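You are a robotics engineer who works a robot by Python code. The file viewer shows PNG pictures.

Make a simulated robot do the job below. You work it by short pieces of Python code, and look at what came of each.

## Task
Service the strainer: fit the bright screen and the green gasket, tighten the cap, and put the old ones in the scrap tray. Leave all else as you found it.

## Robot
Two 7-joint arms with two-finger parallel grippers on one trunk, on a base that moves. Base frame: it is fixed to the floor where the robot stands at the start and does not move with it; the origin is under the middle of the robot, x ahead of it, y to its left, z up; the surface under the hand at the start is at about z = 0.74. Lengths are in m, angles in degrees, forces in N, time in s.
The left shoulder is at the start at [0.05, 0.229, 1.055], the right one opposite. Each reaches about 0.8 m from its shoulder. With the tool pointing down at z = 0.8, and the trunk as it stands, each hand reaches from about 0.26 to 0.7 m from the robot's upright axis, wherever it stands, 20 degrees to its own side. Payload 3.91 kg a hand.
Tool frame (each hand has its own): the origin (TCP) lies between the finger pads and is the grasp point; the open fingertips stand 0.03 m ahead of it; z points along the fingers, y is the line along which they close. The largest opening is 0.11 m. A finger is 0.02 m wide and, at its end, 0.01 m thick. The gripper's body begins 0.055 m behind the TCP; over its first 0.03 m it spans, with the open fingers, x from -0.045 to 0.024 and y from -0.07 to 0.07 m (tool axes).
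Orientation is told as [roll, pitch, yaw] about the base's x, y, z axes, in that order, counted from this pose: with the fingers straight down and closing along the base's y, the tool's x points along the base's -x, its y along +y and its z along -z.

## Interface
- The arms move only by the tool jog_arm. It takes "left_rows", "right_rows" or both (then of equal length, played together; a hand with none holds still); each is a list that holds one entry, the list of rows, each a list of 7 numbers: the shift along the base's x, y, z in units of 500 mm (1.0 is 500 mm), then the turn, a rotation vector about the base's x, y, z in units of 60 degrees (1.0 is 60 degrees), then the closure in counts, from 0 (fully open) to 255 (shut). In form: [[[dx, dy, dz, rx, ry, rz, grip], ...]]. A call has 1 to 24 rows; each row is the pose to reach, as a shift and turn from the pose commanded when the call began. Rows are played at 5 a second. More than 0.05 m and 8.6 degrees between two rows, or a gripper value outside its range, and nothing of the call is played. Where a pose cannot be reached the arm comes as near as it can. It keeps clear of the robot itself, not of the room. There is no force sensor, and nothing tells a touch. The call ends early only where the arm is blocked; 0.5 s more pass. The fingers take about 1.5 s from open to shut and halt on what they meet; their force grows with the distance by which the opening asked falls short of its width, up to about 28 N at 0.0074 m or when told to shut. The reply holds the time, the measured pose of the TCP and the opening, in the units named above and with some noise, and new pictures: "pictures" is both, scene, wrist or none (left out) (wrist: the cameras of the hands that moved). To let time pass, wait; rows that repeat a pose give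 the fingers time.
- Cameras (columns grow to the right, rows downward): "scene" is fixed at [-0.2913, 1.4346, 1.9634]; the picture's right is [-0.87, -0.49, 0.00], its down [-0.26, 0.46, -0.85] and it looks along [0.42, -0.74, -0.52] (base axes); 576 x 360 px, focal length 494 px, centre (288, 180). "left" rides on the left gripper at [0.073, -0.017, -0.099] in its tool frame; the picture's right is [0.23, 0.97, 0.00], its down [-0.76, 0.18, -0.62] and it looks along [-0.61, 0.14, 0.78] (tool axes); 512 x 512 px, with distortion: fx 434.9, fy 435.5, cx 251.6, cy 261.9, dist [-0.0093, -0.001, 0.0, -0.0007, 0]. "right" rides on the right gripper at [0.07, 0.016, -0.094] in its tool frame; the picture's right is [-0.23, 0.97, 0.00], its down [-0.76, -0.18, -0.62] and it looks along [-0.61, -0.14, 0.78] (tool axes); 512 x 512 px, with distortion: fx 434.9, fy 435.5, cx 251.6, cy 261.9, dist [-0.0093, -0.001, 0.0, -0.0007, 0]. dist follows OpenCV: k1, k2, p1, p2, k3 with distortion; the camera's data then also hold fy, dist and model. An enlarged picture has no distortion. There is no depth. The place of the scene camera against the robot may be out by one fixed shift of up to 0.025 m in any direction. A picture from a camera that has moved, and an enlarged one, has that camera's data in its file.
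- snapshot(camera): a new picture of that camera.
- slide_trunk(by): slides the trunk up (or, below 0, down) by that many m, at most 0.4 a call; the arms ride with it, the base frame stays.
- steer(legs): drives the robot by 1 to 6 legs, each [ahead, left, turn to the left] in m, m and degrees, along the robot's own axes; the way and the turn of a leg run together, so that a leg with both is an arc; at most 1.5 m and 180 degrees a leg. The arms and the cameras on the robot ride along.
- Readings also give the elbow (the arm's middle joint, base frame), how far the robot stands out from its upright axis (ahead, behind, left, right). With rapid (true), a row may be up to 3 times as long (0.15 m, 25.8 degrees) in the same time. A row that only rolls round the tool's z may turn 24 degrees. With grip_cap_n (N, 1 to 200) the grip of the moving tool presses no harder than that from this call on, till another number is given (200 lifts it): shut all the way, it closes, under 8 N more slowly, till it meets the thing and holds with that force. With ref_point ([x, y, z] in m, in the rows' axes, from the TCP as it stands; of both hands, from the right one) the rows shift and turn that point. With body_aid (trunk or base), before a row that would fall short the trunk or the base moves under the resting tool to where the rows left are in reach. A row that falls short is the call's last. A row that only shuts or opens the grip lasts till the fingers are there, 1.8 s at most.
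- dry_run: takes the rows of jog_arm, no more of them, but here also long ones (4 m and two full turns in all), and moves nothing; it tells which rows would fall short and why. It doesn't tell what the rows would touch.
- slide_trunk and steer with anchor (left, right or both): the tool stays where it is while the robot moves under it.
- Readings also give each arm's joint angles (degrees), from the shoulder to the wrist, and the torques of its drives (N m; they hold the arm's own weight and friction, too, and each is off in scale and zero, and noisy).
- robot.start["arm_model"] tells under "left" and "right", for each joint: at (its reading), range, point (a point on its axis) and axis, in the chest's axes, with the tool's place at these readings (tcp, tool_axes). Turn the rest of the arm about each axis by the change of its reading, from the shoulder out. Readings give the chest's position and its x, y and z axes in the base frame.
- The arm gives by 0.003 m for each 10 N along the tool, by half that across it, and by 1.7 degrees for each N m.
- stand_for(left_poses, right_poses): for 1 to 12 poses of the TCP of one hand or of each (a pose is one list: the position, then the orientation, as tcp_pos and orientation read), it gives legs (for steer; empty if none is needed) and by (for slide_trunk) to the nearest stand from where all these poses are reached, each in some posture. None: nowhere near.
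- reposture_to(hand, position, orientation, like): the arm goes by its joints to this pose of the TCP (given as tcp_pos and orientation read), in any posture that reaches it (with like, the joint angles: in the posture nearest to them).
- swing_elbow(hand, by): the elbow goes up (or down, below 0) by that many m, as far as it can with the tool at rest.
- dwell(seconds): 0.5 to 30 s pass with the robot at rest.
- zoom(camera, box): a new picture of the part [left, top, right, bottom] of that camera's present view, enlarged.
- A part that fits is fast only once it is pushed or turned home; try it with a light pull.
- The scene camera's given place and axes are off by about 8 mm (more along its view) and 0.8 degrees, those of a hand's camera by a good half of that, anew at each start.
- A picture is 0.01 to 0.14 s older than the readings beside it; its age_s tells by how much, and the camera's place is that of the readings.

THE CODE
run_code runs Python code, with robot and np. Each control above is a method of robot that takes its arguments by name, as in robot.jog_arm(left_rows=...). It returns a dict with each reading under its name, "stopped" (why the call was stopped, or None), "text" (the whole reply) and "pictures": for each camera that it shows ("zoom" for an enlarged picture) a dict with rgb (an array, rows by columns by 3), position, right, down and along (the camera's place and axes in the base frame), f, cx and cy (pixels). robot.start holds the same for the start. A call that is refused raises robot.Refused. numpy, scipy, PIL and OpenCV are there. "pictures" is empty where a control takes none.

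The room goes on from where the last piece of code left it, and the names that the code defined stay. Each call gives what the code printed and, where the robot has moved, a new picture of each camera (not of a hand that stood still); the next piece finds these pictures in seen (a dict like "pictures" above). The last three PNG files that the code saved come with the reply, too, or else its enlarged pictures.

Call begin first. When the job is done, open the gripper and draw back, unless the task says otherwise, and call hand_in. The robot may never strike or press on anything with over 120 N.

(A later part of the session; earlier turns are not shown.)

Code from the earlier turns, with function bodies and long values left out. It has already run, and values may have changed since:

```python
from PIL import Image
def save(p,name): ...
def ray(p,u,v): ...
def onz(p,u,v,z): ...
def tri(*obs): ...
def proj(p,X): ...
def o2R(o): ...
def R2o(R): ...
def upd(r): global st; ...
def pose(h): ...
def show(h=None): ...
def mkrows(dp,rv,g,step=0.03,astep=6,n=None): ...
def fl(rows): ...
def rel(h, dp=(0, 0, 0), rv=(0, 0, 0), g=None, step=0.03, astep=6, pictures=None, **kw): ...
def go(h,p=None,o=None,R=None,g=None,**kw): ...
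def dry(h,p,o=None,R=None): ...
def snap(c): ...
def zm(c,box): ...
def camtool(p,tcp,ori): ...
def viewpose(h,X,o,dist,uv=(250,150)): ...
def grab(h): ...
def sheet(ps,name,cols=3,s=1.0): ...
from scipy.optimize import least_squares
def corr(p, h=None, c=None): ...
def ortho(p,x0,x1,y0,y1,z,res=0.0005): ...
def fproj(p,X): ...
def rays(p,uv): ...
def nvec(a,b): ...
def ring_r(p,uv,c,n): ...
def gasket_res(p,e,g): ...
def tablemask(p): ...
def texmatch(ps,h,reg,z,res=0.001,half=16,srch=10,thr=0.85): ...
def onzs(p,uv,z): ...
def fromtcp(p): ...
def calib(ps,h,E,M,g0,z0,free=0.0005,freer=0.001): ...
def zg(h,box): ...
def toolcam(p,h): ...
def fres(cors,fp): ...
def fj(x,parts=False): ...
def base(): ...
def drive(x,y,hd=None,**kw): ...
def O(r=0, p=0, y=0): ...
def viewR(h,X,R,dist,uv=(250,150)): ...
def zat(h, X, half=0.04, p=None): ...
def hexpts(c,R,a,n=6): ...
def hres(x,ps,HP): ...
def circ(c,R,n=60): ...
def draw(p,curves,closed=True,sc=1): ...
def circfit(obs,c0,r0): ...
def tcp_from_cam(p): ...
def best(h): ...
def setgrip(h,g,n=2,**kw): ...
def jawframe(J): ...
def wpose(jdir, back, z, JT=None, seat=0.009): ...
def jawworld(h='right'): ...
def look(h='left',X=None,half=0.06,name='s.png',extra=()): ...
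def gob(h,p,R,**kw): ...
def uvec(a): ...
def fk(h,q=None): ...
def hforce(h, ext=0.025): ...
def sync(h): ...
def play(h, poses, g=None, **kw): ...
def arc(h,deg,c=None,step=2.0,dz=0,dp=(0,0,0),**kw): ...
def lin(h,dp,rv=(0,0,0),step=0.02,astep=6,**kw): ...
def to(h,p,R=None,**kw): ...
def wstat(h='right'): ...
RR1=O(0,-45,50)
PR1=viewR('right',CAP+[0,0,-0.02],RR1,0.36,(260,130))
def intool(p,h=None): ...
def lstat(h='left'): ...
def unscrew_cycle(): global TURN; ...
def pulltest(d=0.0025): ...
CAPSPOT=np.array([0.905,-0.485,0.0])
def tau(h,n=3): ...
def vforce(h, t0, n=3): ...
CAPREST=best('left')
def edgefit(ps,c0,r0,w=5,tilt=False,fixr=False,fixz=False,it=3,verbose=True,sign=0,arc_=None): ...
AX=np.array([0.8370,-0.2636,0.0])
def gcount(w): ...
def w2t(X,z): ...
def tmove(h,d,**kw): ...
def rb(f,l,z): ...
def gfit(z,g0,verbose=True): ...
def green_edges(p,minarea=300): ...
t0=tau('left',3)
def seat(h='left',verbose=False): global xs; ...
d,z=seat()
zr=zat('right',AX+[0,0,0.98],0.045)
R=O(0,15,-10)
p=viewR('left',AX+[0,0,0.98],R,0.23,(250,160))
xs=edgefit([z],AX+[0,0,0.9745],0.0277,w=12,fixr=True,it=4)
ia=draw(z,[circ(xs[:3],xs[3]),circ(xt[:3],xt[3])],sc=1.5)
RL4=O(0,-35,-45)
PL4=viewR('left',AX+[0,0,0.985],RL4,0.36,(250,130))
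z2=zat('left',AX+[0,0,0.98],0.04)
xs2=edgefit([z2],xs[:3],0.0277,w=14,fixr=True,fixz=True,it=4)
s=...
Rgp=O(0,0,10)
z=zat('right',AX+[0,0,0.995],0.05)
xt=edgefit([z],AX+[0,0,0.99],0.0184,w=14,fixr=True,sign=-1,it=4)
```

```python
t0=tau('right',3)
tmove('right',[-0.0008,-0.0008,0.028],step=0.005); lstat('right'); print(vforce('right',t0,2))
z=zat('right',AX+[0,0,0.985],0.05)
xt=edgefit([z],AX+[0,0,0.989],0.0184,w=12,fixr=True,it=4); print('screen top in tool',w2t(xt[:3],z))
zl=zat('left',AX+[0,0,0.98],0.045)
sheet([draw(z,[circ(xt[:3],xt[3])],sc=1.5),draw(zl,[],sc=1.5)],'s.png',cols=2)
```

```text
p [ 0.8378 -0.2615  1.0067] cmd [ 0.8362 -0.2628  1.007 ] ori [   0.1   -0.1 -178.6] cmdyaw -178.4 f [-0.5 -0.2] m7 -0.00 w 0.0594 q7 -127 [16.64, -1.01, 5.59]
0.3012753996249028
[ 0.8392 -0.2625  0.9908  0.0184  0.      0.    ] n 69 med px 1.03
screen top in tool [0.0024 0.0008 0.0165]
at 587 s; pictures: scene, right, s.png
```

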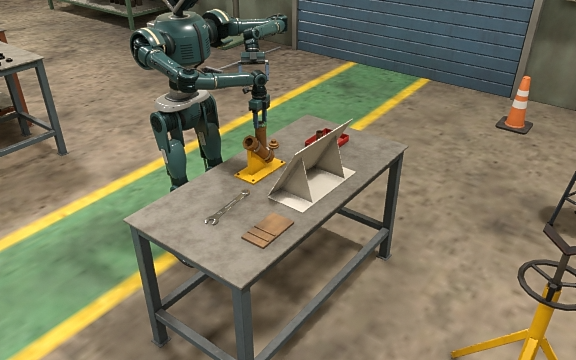

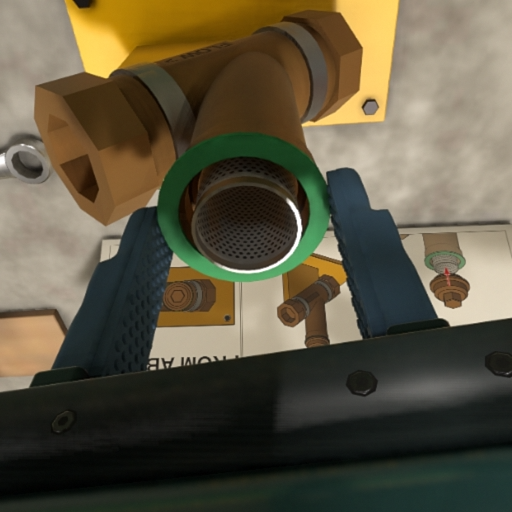

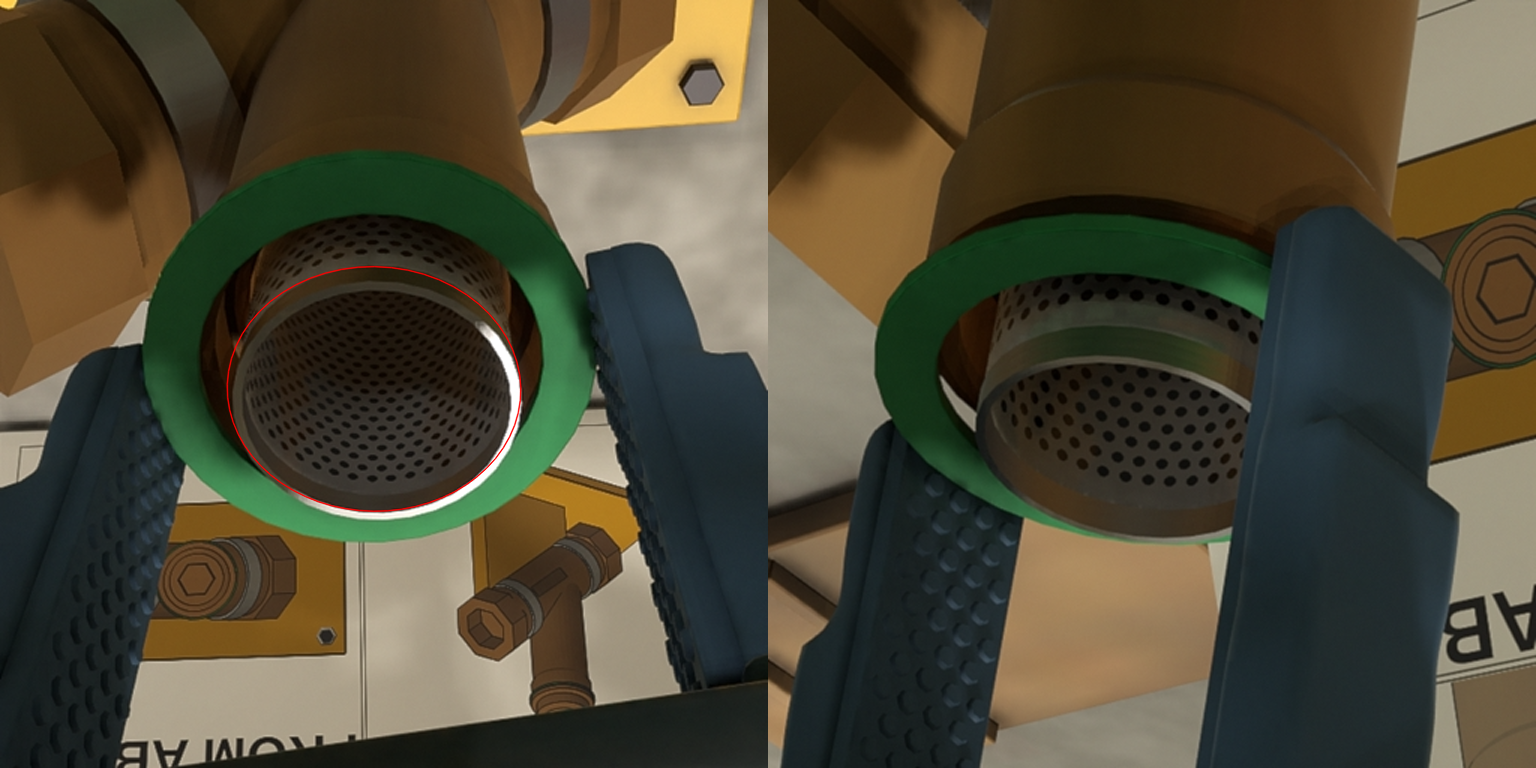

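```python
zt_=intool(z); uv=np.array([(377,281),(372,520),(233,398),(521,400)])/1.5
s=least_squares(lambda c:np.linalg.norm(onzs(zt_,uv,c[2])[:,:2]-c[:2],axis=1)-0.0183,[0,0,0.018],x_scale=0.001); print('screen top in tool',s.x,s.fun)
# left camera: screen top rim and gasket
uv=np.array([(1130-768,356),(977-768,428),(1190-768,543),(1030-768,372),(1050-768,510)])/1.5
s2=least_squares(lambda c:np.linalg.norm(onzs(zl,uv,0.989)[:,:2]-c,axis=1)-0.0183,AX[:2],x_scale=0.001); print(s2.x,s2.fun)
uv=np.array([(1110-768,226),(875-768,360),(935-768,262),(900-768,420),(1240-768,252)])/1.5
for zz in (0.981,0.982,0.983):
    s3=least_squares(lambda c:np.linalg.norm(onzs(zl,uv,zz)[:,:2]-c,axis=1)-0.030,AX[:2],x_scale=0.001); print(zz,s3.x-s2.x,s3.fun)
```

```text
screen top in tool [0.0001 0.0007 0.0169] [ 0.  0. -0. -0.]
[ 0.8378 -0.2634] [ 0.0004  0.0006  0.0006 -0.0002 -0.0004]
0.981 [0.0014 0.0014] [-0.0001  0.0002 -0.0005  0.0005  0.0007]
0.982 [0.0022 0.0003] [-0.0001  0.0002 -0.0005  0.0004  0.0006]
0.983 [ 0.003  -0.0008] [-0.0001  0.0002 -0.0004  0.0003  0.0005]
at 587 s; pictures: none, as the robot has not moved
```

```python
lin('right',[-0.0014,-0.001,-0.002],step=0.001); lstat('right')
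for i in range(6):
    lin('right',[0,0,-0.001]); f=vforce('right',t0,2); print(best('right')[0],'down force %.1f'%f)
    if f>2.2: break
z=zat('right',AX+[0,0,0.98],0.045); zl=zat('left',AX+[0,0,0.98],0.045)
sheet([draw(z,[],sc=1.5),draw(zl,[],sc=1.5)],'s.png',cols=2)
```

```text
p [ 0.8349 -0.2642  1.0062] cmd [ 0.8348 -0.2638  1.005 ] ori [   0.1   -0.1 -178.6] cmdyaw -178.4 f [-0.6 -0.2] m7 -0.03 w 0.0594 q7 -128 [16.73, -0.78, 5.55]
[ 0.8348 -0.2635  1.0049] down force 0.4
[ 0.8352 -0.2641  1.0037] down force 0.5
[ 0.8359 -0.263   1.002 ] down force 0.6
[ 0.8358 -0.263   1.0017] down force 2.9
at 592 s; pictures: scene, right, s.png
```

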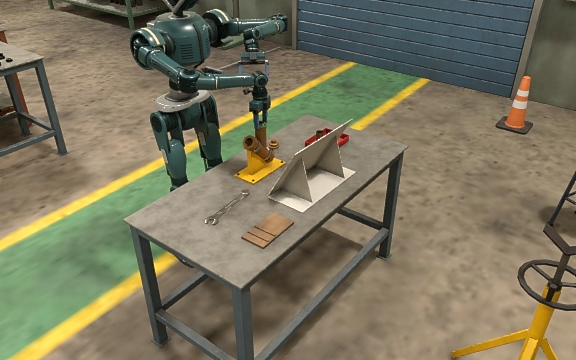

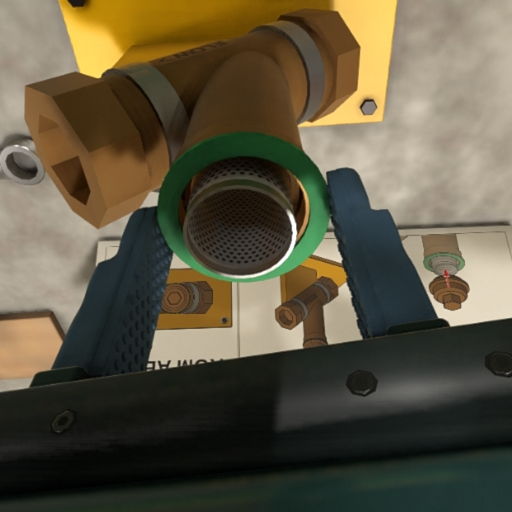

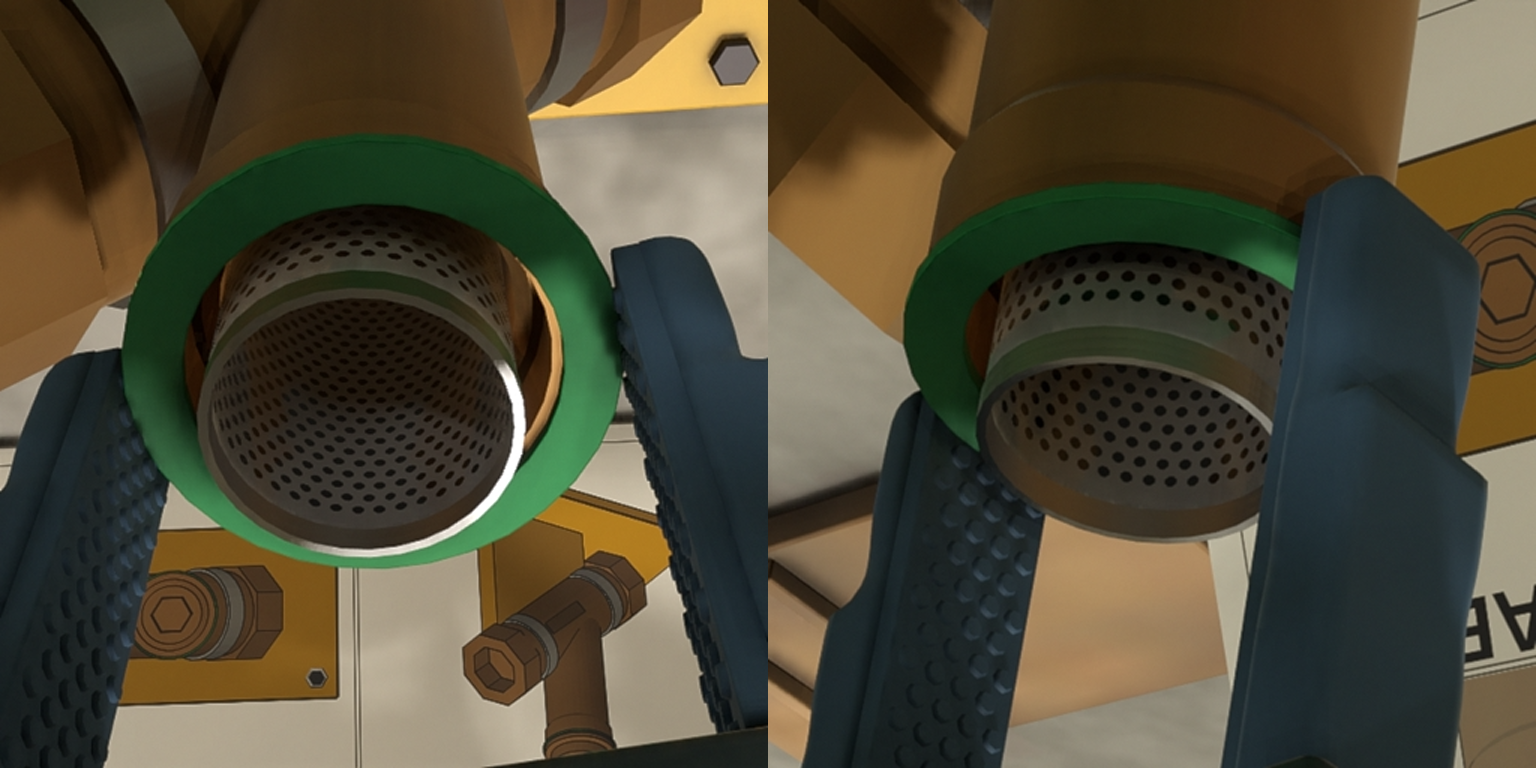

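```python
def rimtool(z,c0):
    zt_=intool(z); zt_['rgb']=z['rgb']
    # work in a frame with z flipped, so that edgefit's circles are level
    return edgefit([zt_],c0,0.0183,w=5,fixr=True,it=3,verbose=False)
zt_=intool(z); uv=np.array([(355,286),(360,557),(197,420),(525,420)])/1.5
s=least_squares(lambda c:np.linalg.norm(onzs(zt_,uv,c[2])[:,:2]-c[:2],axis=1)-0.0183,[0,0,0.018],x_scale=0.001); print('screen top in tool',s.x,s.fun)
g=gfit(z,np.r_[AX+[0,0,0.977],0,0])
lin('right',[0,0,0.001]); lin('right',[0.0003,0.001,0.0]); lin('right',[0,0,-0.0006]); lstat('right'); print(vforce('right',t0,2))
z=zat('right',AX+[0,0,0.98],0.045); zl=zat('left',AX+[0,0,0.98],0.045)
sheet([draw(z,[],sc=1.5),draw(zl,[],sc=1.5)],'s.png',cols=2)
```

```text
screen top in tool [ 0.0022 -0.001   0.0124] [ 0.0001  0.     -0.     -0.    ]
gasket [ 0.836  -0.2621  0.9772  0.0184 -0.0395] tilt 2.5 res 0.18 mm tool [ 0.0007 -0.0002  0.0249]
p [ 0.8358 -0.2619  1.0025] cmd [ 0.8351 -0.2628  1.0014] ori [   0.1   -0.1 -178.6] cmdyaw -178.4 f [-0.1 -0.2] m7 0.01 w 0.0594 q7 -128 [17.15, -0.53, 5.59]
0.023446773862534378
at 594 s; pictures: scene, s.png
```

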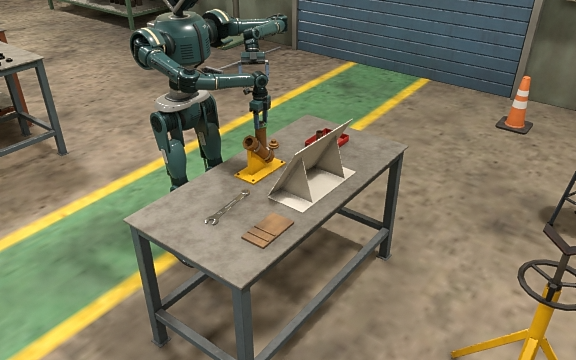

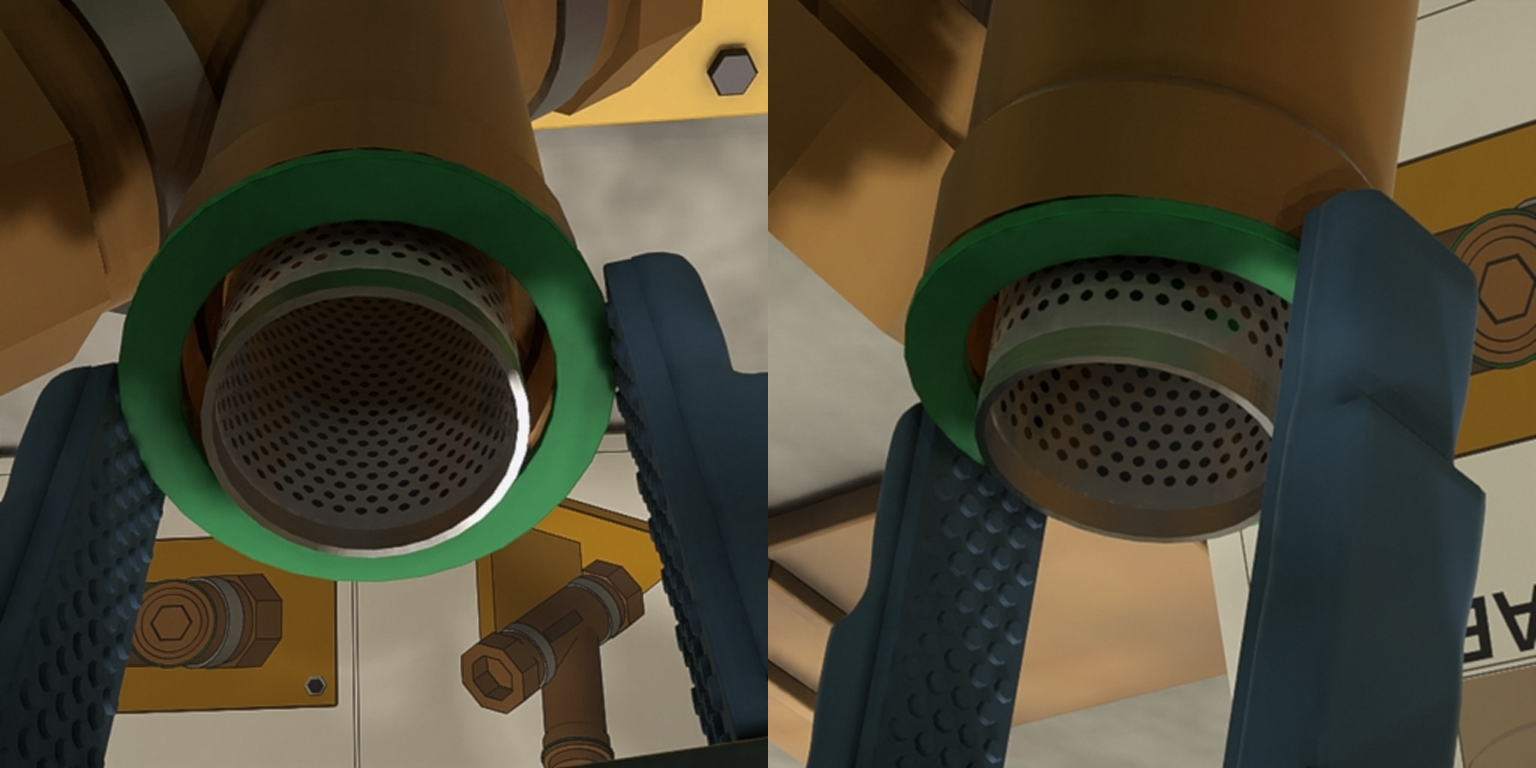

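```python
def rim4(z,uv,sc=1.5,R=0.0183):
    zt_=intool(z); uv=np.array(uv)/sc
    s=least_squares(lambda c:np.linalg.norm(onzs(zt_,uv,c[2])[:,:2]-c[:2],axis=1)-R,[0,0,0.018],x_scale=0.001); return s.x
c=rim4(z,[(362,285),(362,557),(201,420),(530,420)]); print(c)
lin('right',[0.0014,0.0,0.0]); lstat('right'); print(vforce('right',t0,2))
z=zat('right',AX+[0,0,0.98],0.045); zl=zat('left',AX+[0,0,0.98],0.045)
sheet([draw(z,[],sc=1.5),draw(zl,[],sc=1.5)],'s.png',cols=2)
```

```text
[0.0037 0.0005 0.0127]
p [ 0.8358 -0.2619  1.0026] cmd [ 0.8365 -0.2628  1.0014] ori [   0.1   -0.1 -178.5] cmdyaw -178.4 f [-0.1 -0.1] m7 -0.03 w 0.0594 q7 -128 [17.08, -0.36, 5.77]
0.34908507653679716
at 595 s; pictures: scene, s.png
```

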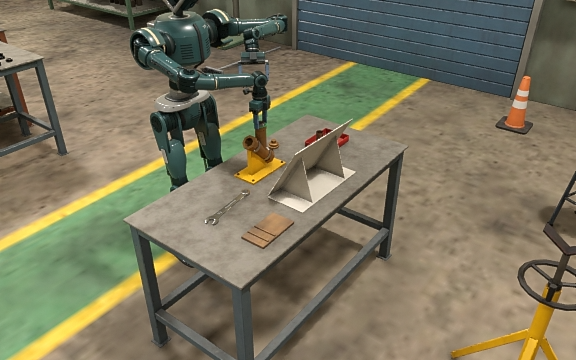

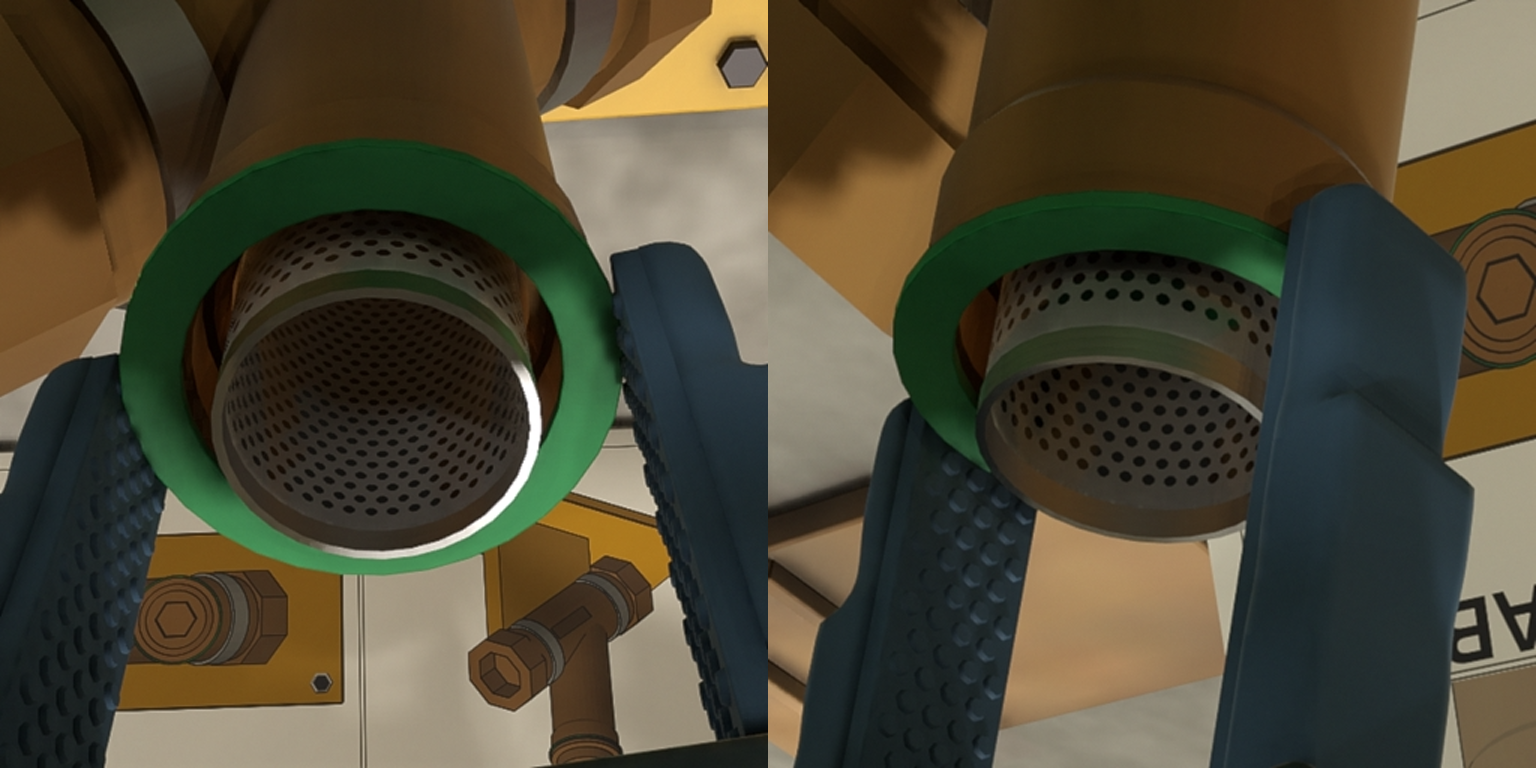

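```python
c=rim4(z,[(372,287),(372,558),(212,422),(541,422)]); print(c)
e=c[:2]-np.array([0.0004,-0.0004])-np.array([0.0008,-0.0002]); print('err',e)
tmove('right',[e[0]*0.7,e[1]*0.7,0.0003]); lstat('right')
setgrip('right',gcount(0.072),3); upd(robot.dwell(seconds=0.5))
lin('right',[0,0,0.05],step=0.008); lin('right',[0,0,0.03],g=0)
R=O(0,24,10); p=viewR('right',AX+[0,0,0.977],R,0.22,(250,165)); print(p,dry('right',p,R=R)[:80])
to('right',p,R); sync('right')
z=zat('right',AX+[0,0,0.977],0.036); print(z['position'])
Image.fromarray(draw(dict(z,rgb=np.clip((z['rgb']/255.)**0.7*255,0,255)),[],sc=2)).save('s.png')
```

```text
[0.0019 0.0008 0.0132]
err [0.0007 0.0014]
p [ 0.8356 -0.2626  1.002 ] cmd [ 0.837  -0.2638  1.0011] ori [   0.1   -0.1 -178.6] cmdyaw -178.4 f [-0.3 -0. ] m7 -0.08 w 0.0594 q7 -127 [17.12, -1.05, 5.53]
[ 0.8165 -0.2689  1.0809] every row is in reach
[ 0.8494 -0.2895  1.2098]
at 601 s; pictures: scene, right, s.png
```

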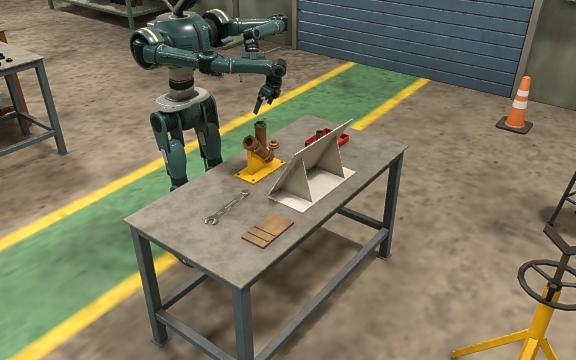

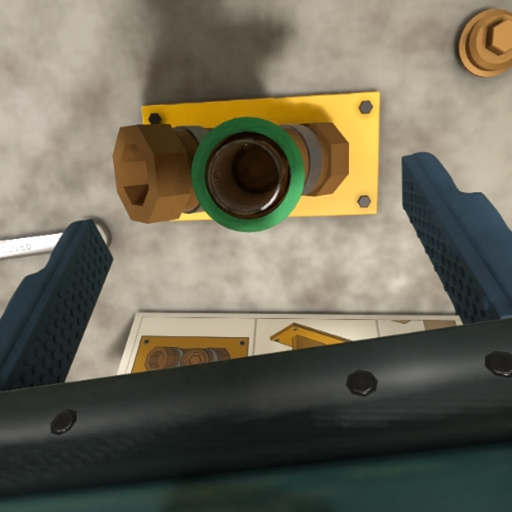

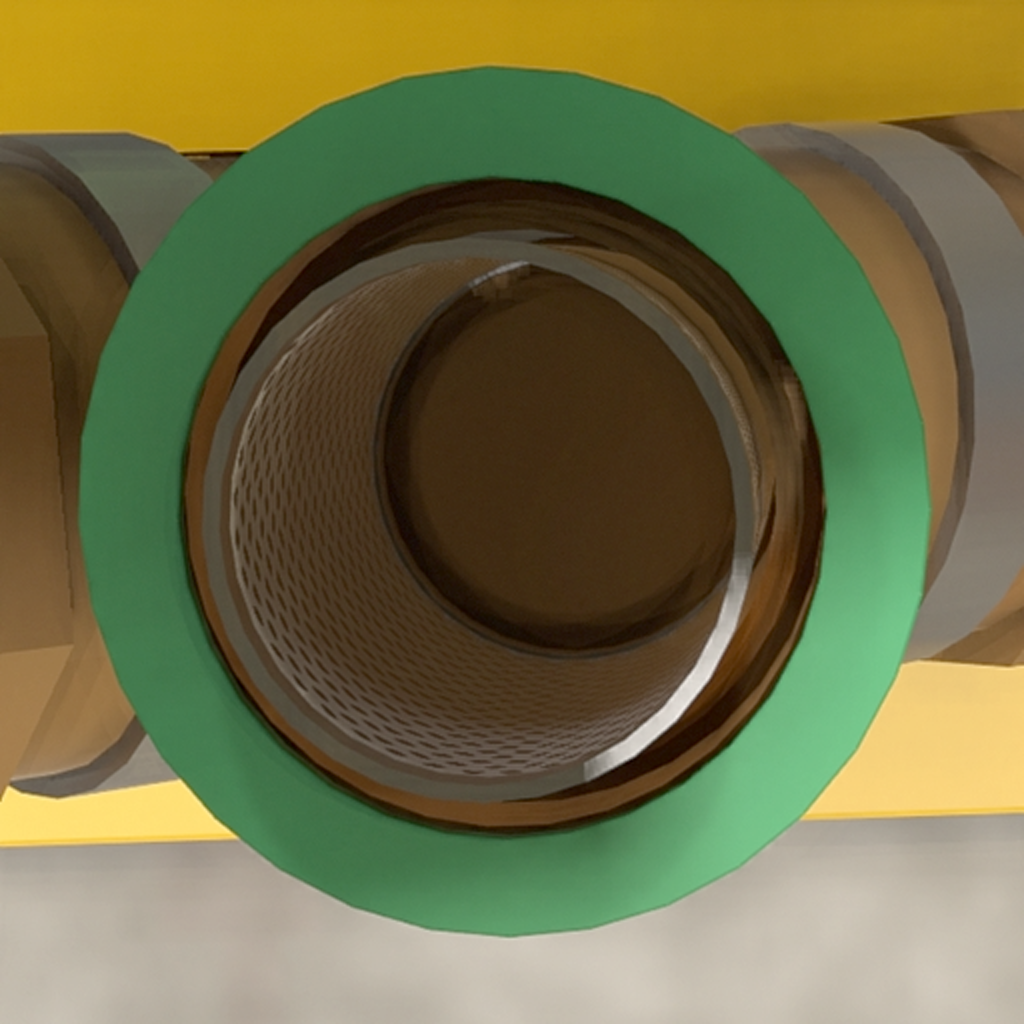

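```python
g=gfit(z,np.r_[AX+[0,0,0.977],0,0]); xt=edgefit([z],AX+[0,0,0.989],0.0184,w=12,fixr=True,it=4)
to('right',[0.92,-0.18,1.15],O(0,0,20),step=0.03); to('right',PR1,RR1,step=0.03); sync('right')
sync('left'); to('left',CAPSPOT+[0,0,1.05],O(0,0,0),step=0.03,g=140)
CR=CAPREST[0]; to('left',[CR[0],CR[1],0.87],O(0,0,0),step=0.03); sync('left')
to('left',[CR[0],CR[1],0.835],O(0,0,0),step=0.015); lstat()
CT0=np.array([CR[0],CR[1],0.786])
z=zat('left',CT0,0.035); Image.fromarray(draw(z,[hexpts(CT0,0.0127,171.6)],sc=2)).save('s.png')
```

```text
gasket [ 0.8373 -0.2626  0.9783 -0.0271 -0.0119] tilt 1.7 res 0.07 mm tool [-0.0244 -0.0058  0.1043]
[ 0.8383 -0.2641  0.9885  0.0184  0.      0.    ] n 64 med px 2.39
p [ 0.9082 -0.483   0.8329] cmd [ 0.9058 -0.4843  0.835 ] ori [ -0.2   0.  171.3] cmdyaw 171.6 f [0.1 0.2] m7 -0.16 w 0.0498 q7 -120 [10.32, 1.02, 5.56]
at 610 s; pictures: scene, right, left, s.png
```

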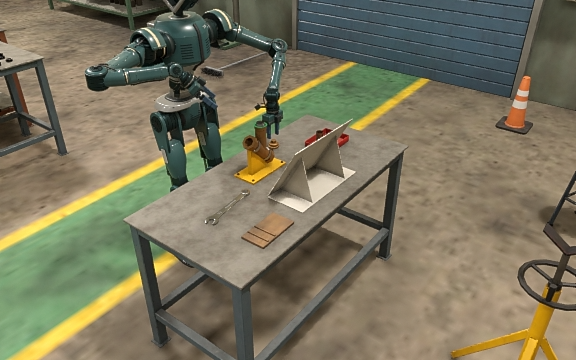

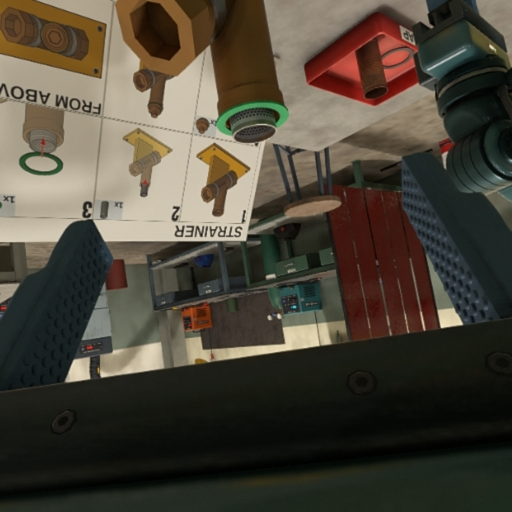

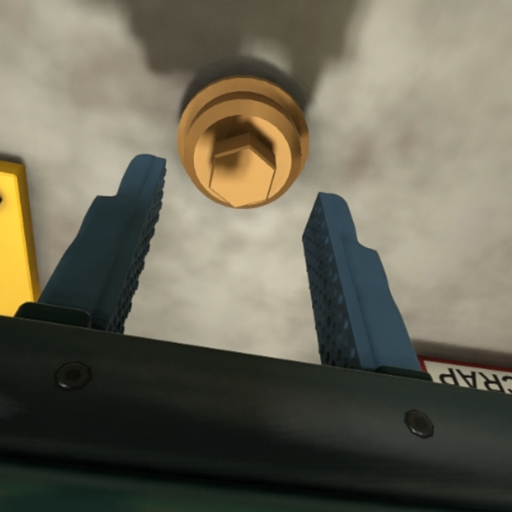

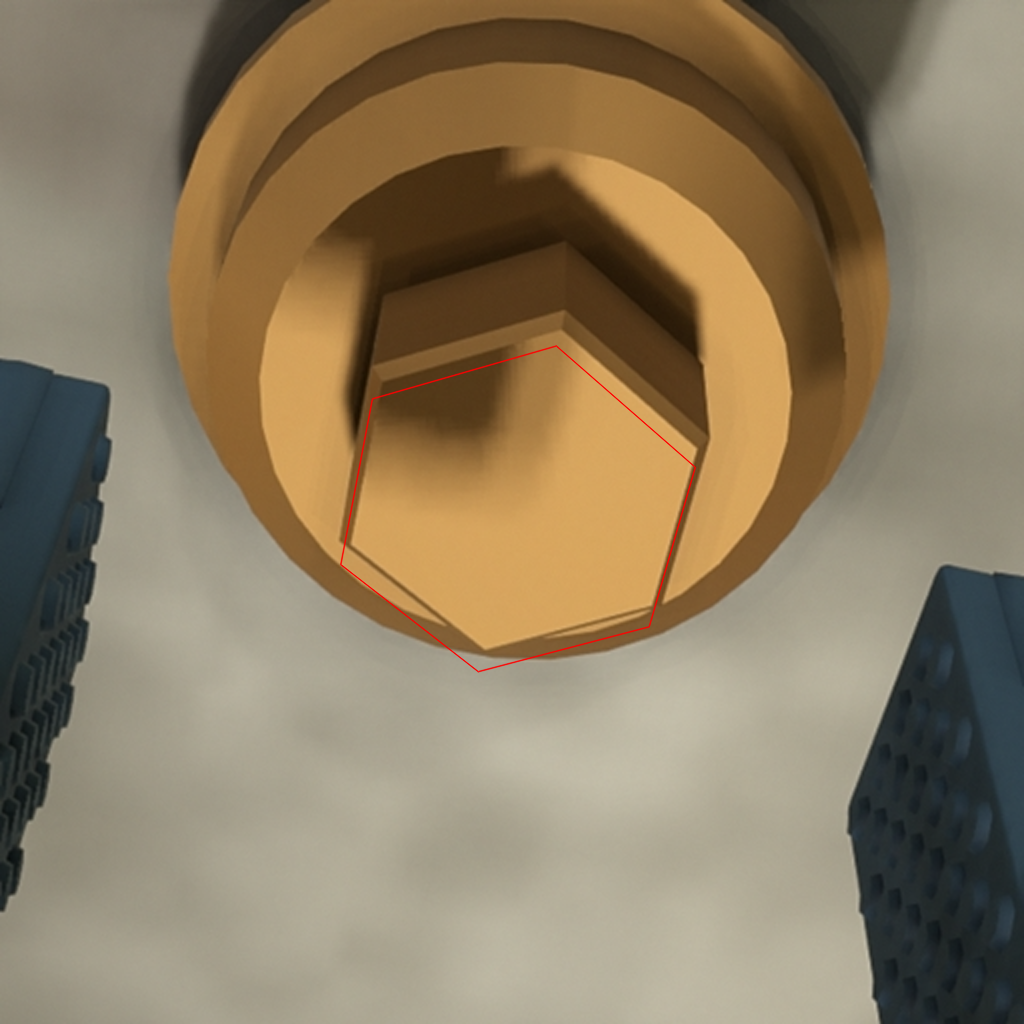

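```python
def hextool(z,uv,sc=2,R=0.01265):
    zt_=intool(z); uv=(np.array(uv)+0.5)/sc-0.5
    def f(h):
        P=onzs(zt_,uv,h[0]); return [np.linalg.norm(P-P.mean(0),axis=1).mean()-R]
    h=least_squares(f,[0.03],x_scale=0.001,gtol=1e-15).x[0]; P=onzs(zt_,uv,h)
    return P.mean(0),np.degrees(np.angle(np.sum(((P-P.mean(0))@[1,1j,0])**6)))/6
c,a=hextool(z,[(561,329),(697,449),(655,605),(485,649),(350,544),(382,381)]); print(c,a)
tmove('left',[c[0],c[1],0.026],step=0.008); lstat()
z=zat('left',CT0,0.035); Image.fromarray(draw(z,[],sc=2)).save('s.png')
```

```text
[-0.0027  0.0013  0.0499] -0.39972143374169716
p [ 0.9042 -0.4815  0.8089] cmd [ 0.9029 -0.4852  0.809 ] ori [ -0.3   0.  171.2] cmdyaw 171.6 f [0.3 0.2] m7 -0.09 w 0.0498 q7 -121 [10.36, 0.81, 5.04]
at 611 s; pictures: scene, left, s.png
```

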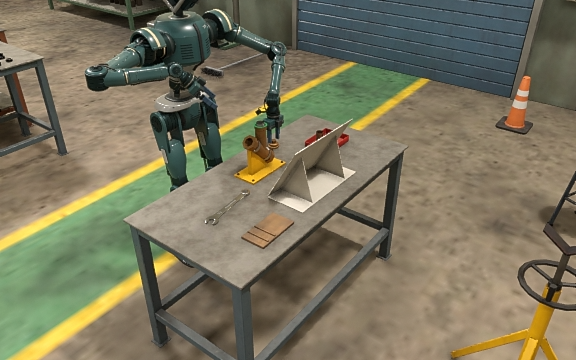

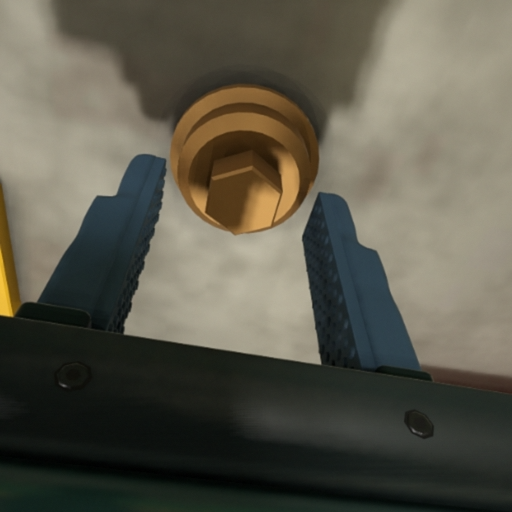

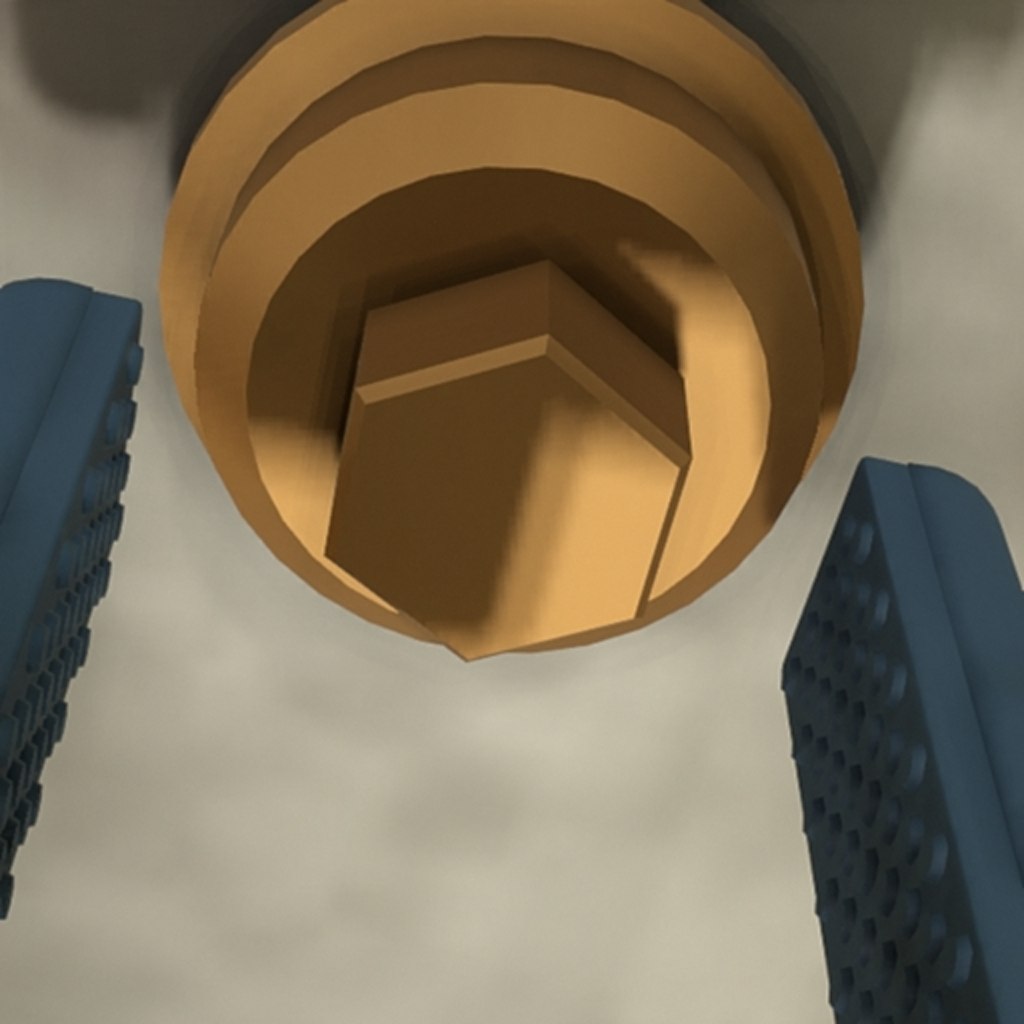

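```python
c,a=hextool(z,[(545,354),(680,467),(635,618),(467,660),(328,557),(364,404)]); print(c,a)
tmove('left',[c[0],c[1],c[2]-0.0180],step=0.003); lstat()
setgrip('left',255,3,grip_cap_n=200); lstat()
lin('left',[0,0,0.03],step=0.008); lstat()
z=zat('left',CT0+[0,0,0.025],0.04); Image.fromarray(draw(z,[],sc=2)).save('s.png')
```

```text
[0.0015 0.0012 0.025 ] -0.1307551281561047
p [ 0.905  -0.4853  0.8013] cmd [ 0.9043 -0.4865  0.802 ] ori [ -0.2   0.  171.4] cmdyaw 171.6 f [0.7 0.3] m7 -0.10 w 0.0498 q7 -121 [10.49, 0.51, 4.98]
p [ 0.9051 -0.4851  0.8013] cmd [ 0.9043 -0.4865  0.802 ] ori [ -0.1   0.  171.3] cmdyaw 171.6 f [0.3 0.4] m7 -0.24 w 0.0238 q7 -121 [10.11, 0.3, 4.65]
p [ 0.9062 -0.485   0.8297] cmd [ 0.9043 -0.4865  0.832 ] ori [ -0.1   0.  171.4] cmdyaw 171.6 f [0.3 0.6] m7 -0.25 w 0.0238 q7 -120 [11.23, 1.15, 5.78]
at 615 s; pictures: scene, left, s.png
```

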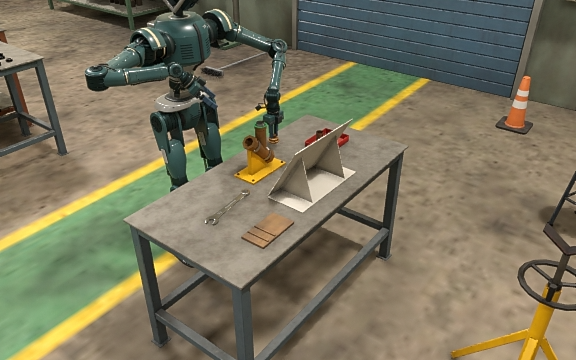

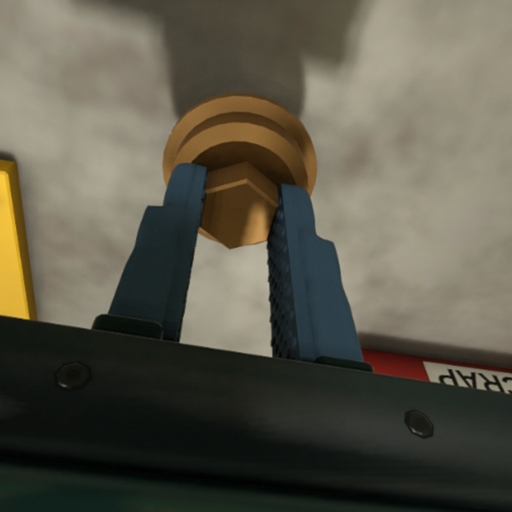

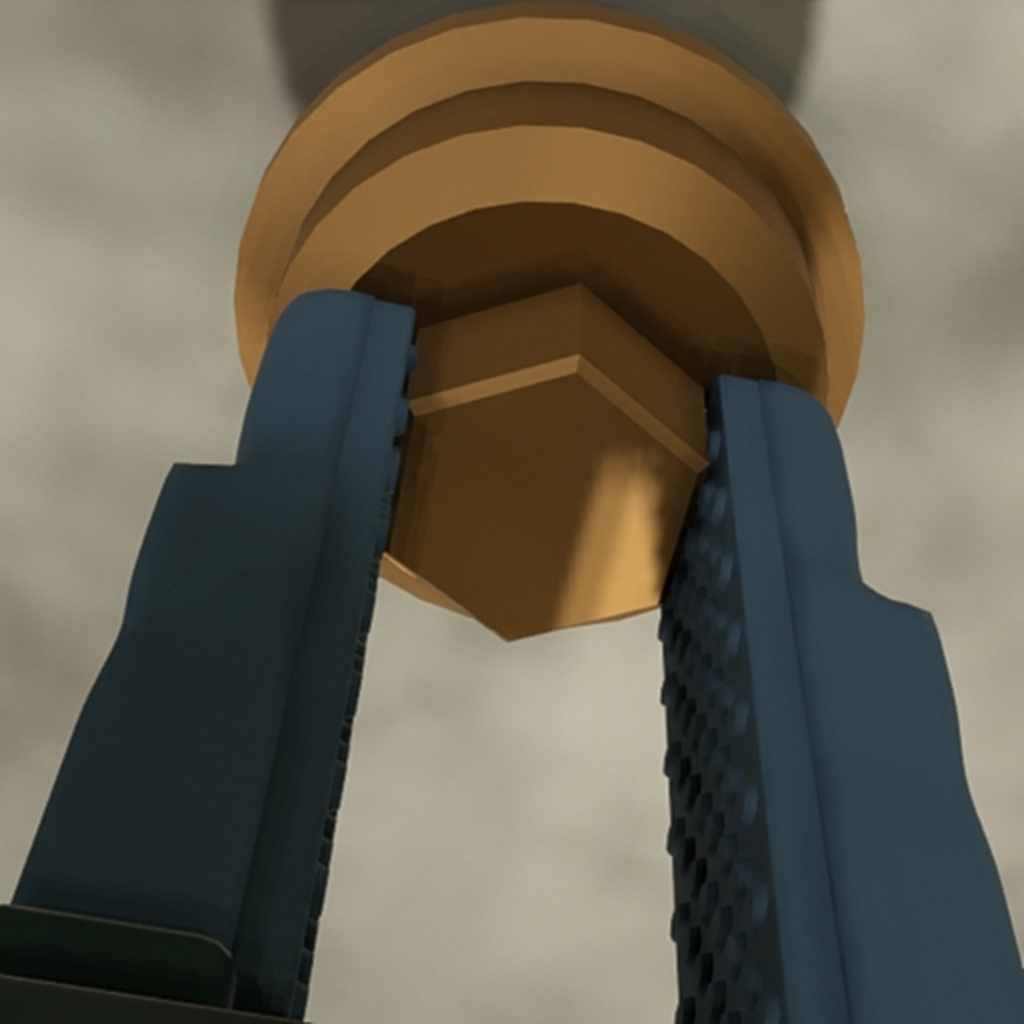

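```python
CC,a=hextool(z,[(576,373),(700,472),(655,604),(510,641),(392,556),(415,415)]); print('hex in tool',CC,a)
to('left',CAPSPOT+[0,0,1.10],step=0.03)
lin('left',[0,0,0],rv=[0,0,146.4],astep=12)
to('left',AX+[0,0,1.10],step=0.025); sync('left')
to('left',AX+[0,0,1.068],o2R([0,0,-42]),step=0.01); lstat()
def gasarc(z,c0,fixz=False):
    zz=dict(z); im=z['rgb'].astype(np.float32); gg=(im[...,1]-np.maximum(im[...,0],im[...,2]))/(im[...,1]+15)
    zz['rgb']=np.repeat((np.clip(gg,0,0.3)*600)[...,None],3,2)
    return edgefit([zz],c0,0.0300,w=14,fixr=True,fixz=fixz,sign=-1,it=4)
z=zat('left',AX+[0,0,0.99],0.05); zr=zat('right',AX+[0,0,0.997],0.05)
sheet([draw(z,[],sc=1.5),draw(zr,[],sc=1.5)],'s.png',cols=2)
```

```text
hex in tool [-0.0002  0.      0.0189] -0.4357216227558012
p [ 0.8379 -0.2637  1.0684] cmd [ 0.837  -0.2636  1.068 ] ori [ -0.1   0.1 -42.1] cmdyaw -42.0 f [0.2 0.4] m7 -0.15 w 0.0238 q7 31 [15.18, -0.48, 7.03]
at 624 s; pictures: scene, left, s.png
```

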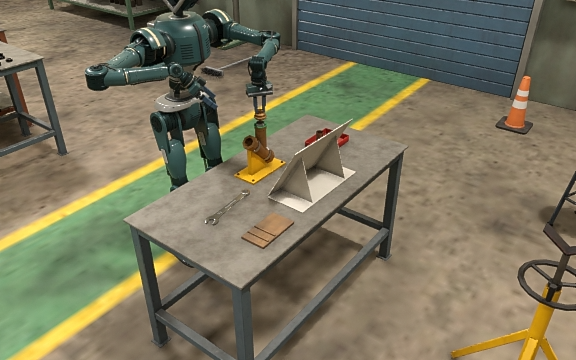

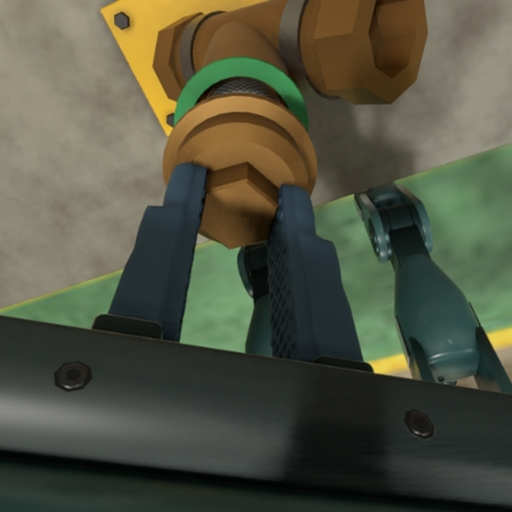

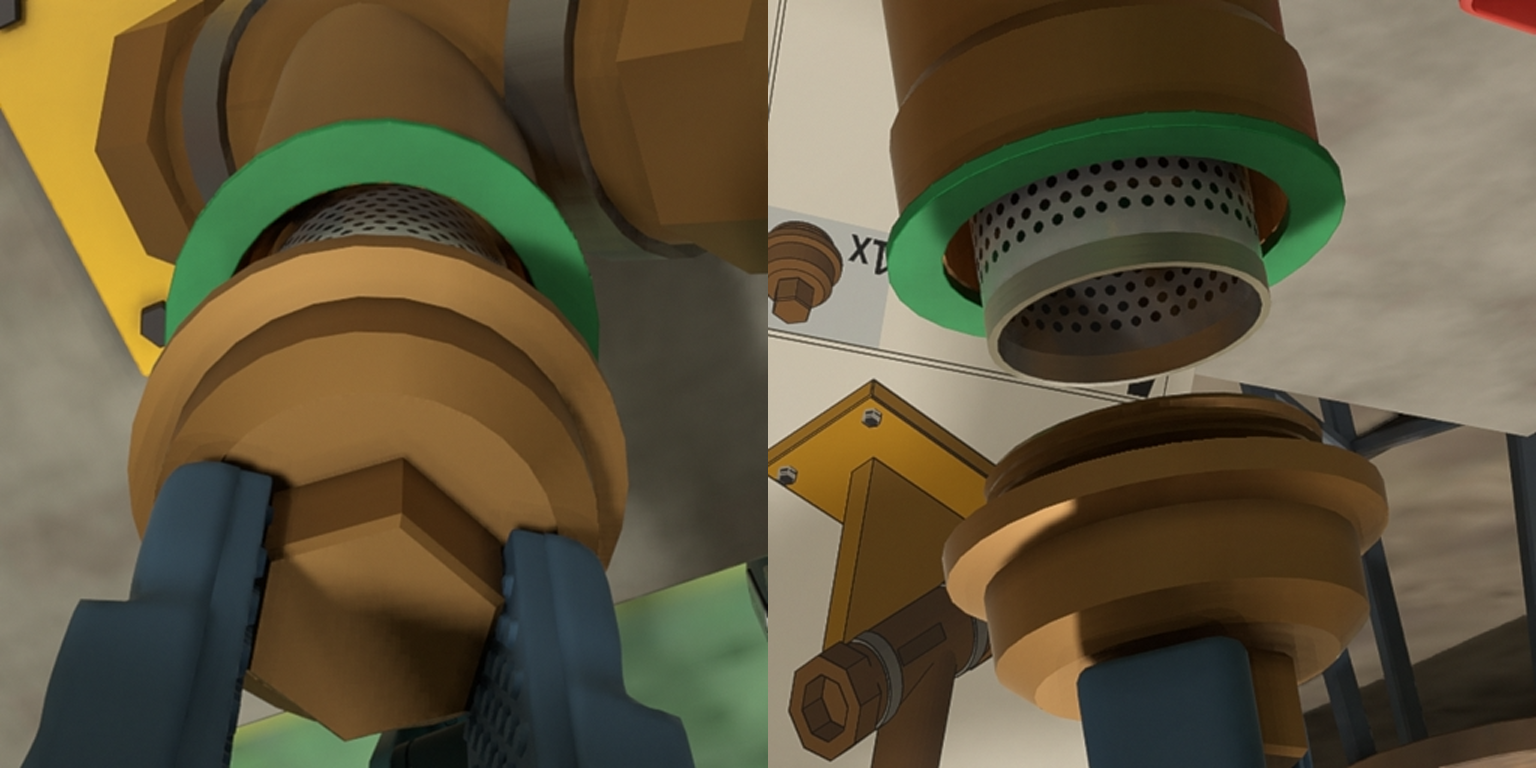

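```python
def latoff(z,pairs,sc=1.5,ox=768):
    o=z['position']; dist=np.linalg.norm((AX-o)[:2]); a0=np.arctan2(*(AX-o)[[1,0]]); out=[]
    for pr in pairs:
        _,d=rays(z,(np.array(pr,float)-[ox,0])/sc); az=(np.arctan2(d[:,1],d[:,0])-a0+np.pi)%(2*np.pi)-np.pi
        out.append((az.mean()*dist*1000,np.sin(abs(az[0]-az[1])/2)*dist*1000))
    print('left-of-view dir %.0f'%np.degrees(a0+np.pi/2),np.array(out).round(2).tolist()); return np.array(out)
latoff(zr,[[(890,140),(1311,95)],[(888,265),(1345,190)],[(988,345),(1272,295)],[(943,555),(1389,500)]])
xg=gasarc(z,AX+[0,0,0.976]); print('gasket in tool',w2t(xg[:3],z))
xg=gasarc(z,AX+[0,0,0.9765],True); print('gasket in tool',w2t(xg[:3],z))
```

```text
left-of-view dir -53 [[-1.01, 27.81], [-1.28, 30.3], [-1.4, 18.83], [-1.23, 28.98]]
[ 0.837  -0.2645  0.9766  0.03    0.      0.    ] n 37 med px 0.27
gasket in tool [ 0.0002 -0.0004  0.0916]
[ 0.837  -0.2645  0.9765  0.03    0.      0.    ] n 37 med px 0.27
gasket in tool [ 0.0001 -0.0004  0.0917]
at 624 s; pictures: none, as the robot has not moved
```

```python
lin('left',[0,0,-0.012],rv=[0,0,120],astep=12); lstat(); t0=tau('left',3)
z=zat('left',AX+[0,0,0.99],0.05); xg=gasarc(z,AX+[0,0,0.9765],True); d=w2t(xg[:3],z); print('gasket in tool',d)
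zr=zat('right',AX+[0,0,0.99],0.05)
sheet([draw(z,[circ(xg[:3],0.03)],sc=1.5),draw(zr,[],sc=1.5)],'s.png',cols=2)
```

```text
p [ 0.8377 -0.2631  1.058 ] cmd [ 0.837  -0.2636  1.056 ] ori [-0.   0.1 78. ] cmdyaw 78.0 f [0.9 0. ] m7 -0.16 w 0.0238 q7 150 [14.7, -1.03, 6.81]
[ 0.8368 -0.2628  0.9765  0.03    0.      0.    ] n 35 med px 0.50
gasket in tool [-0.0008  0.0009  0.0813]
at 627 s; pictures: scene, left, s.png
```

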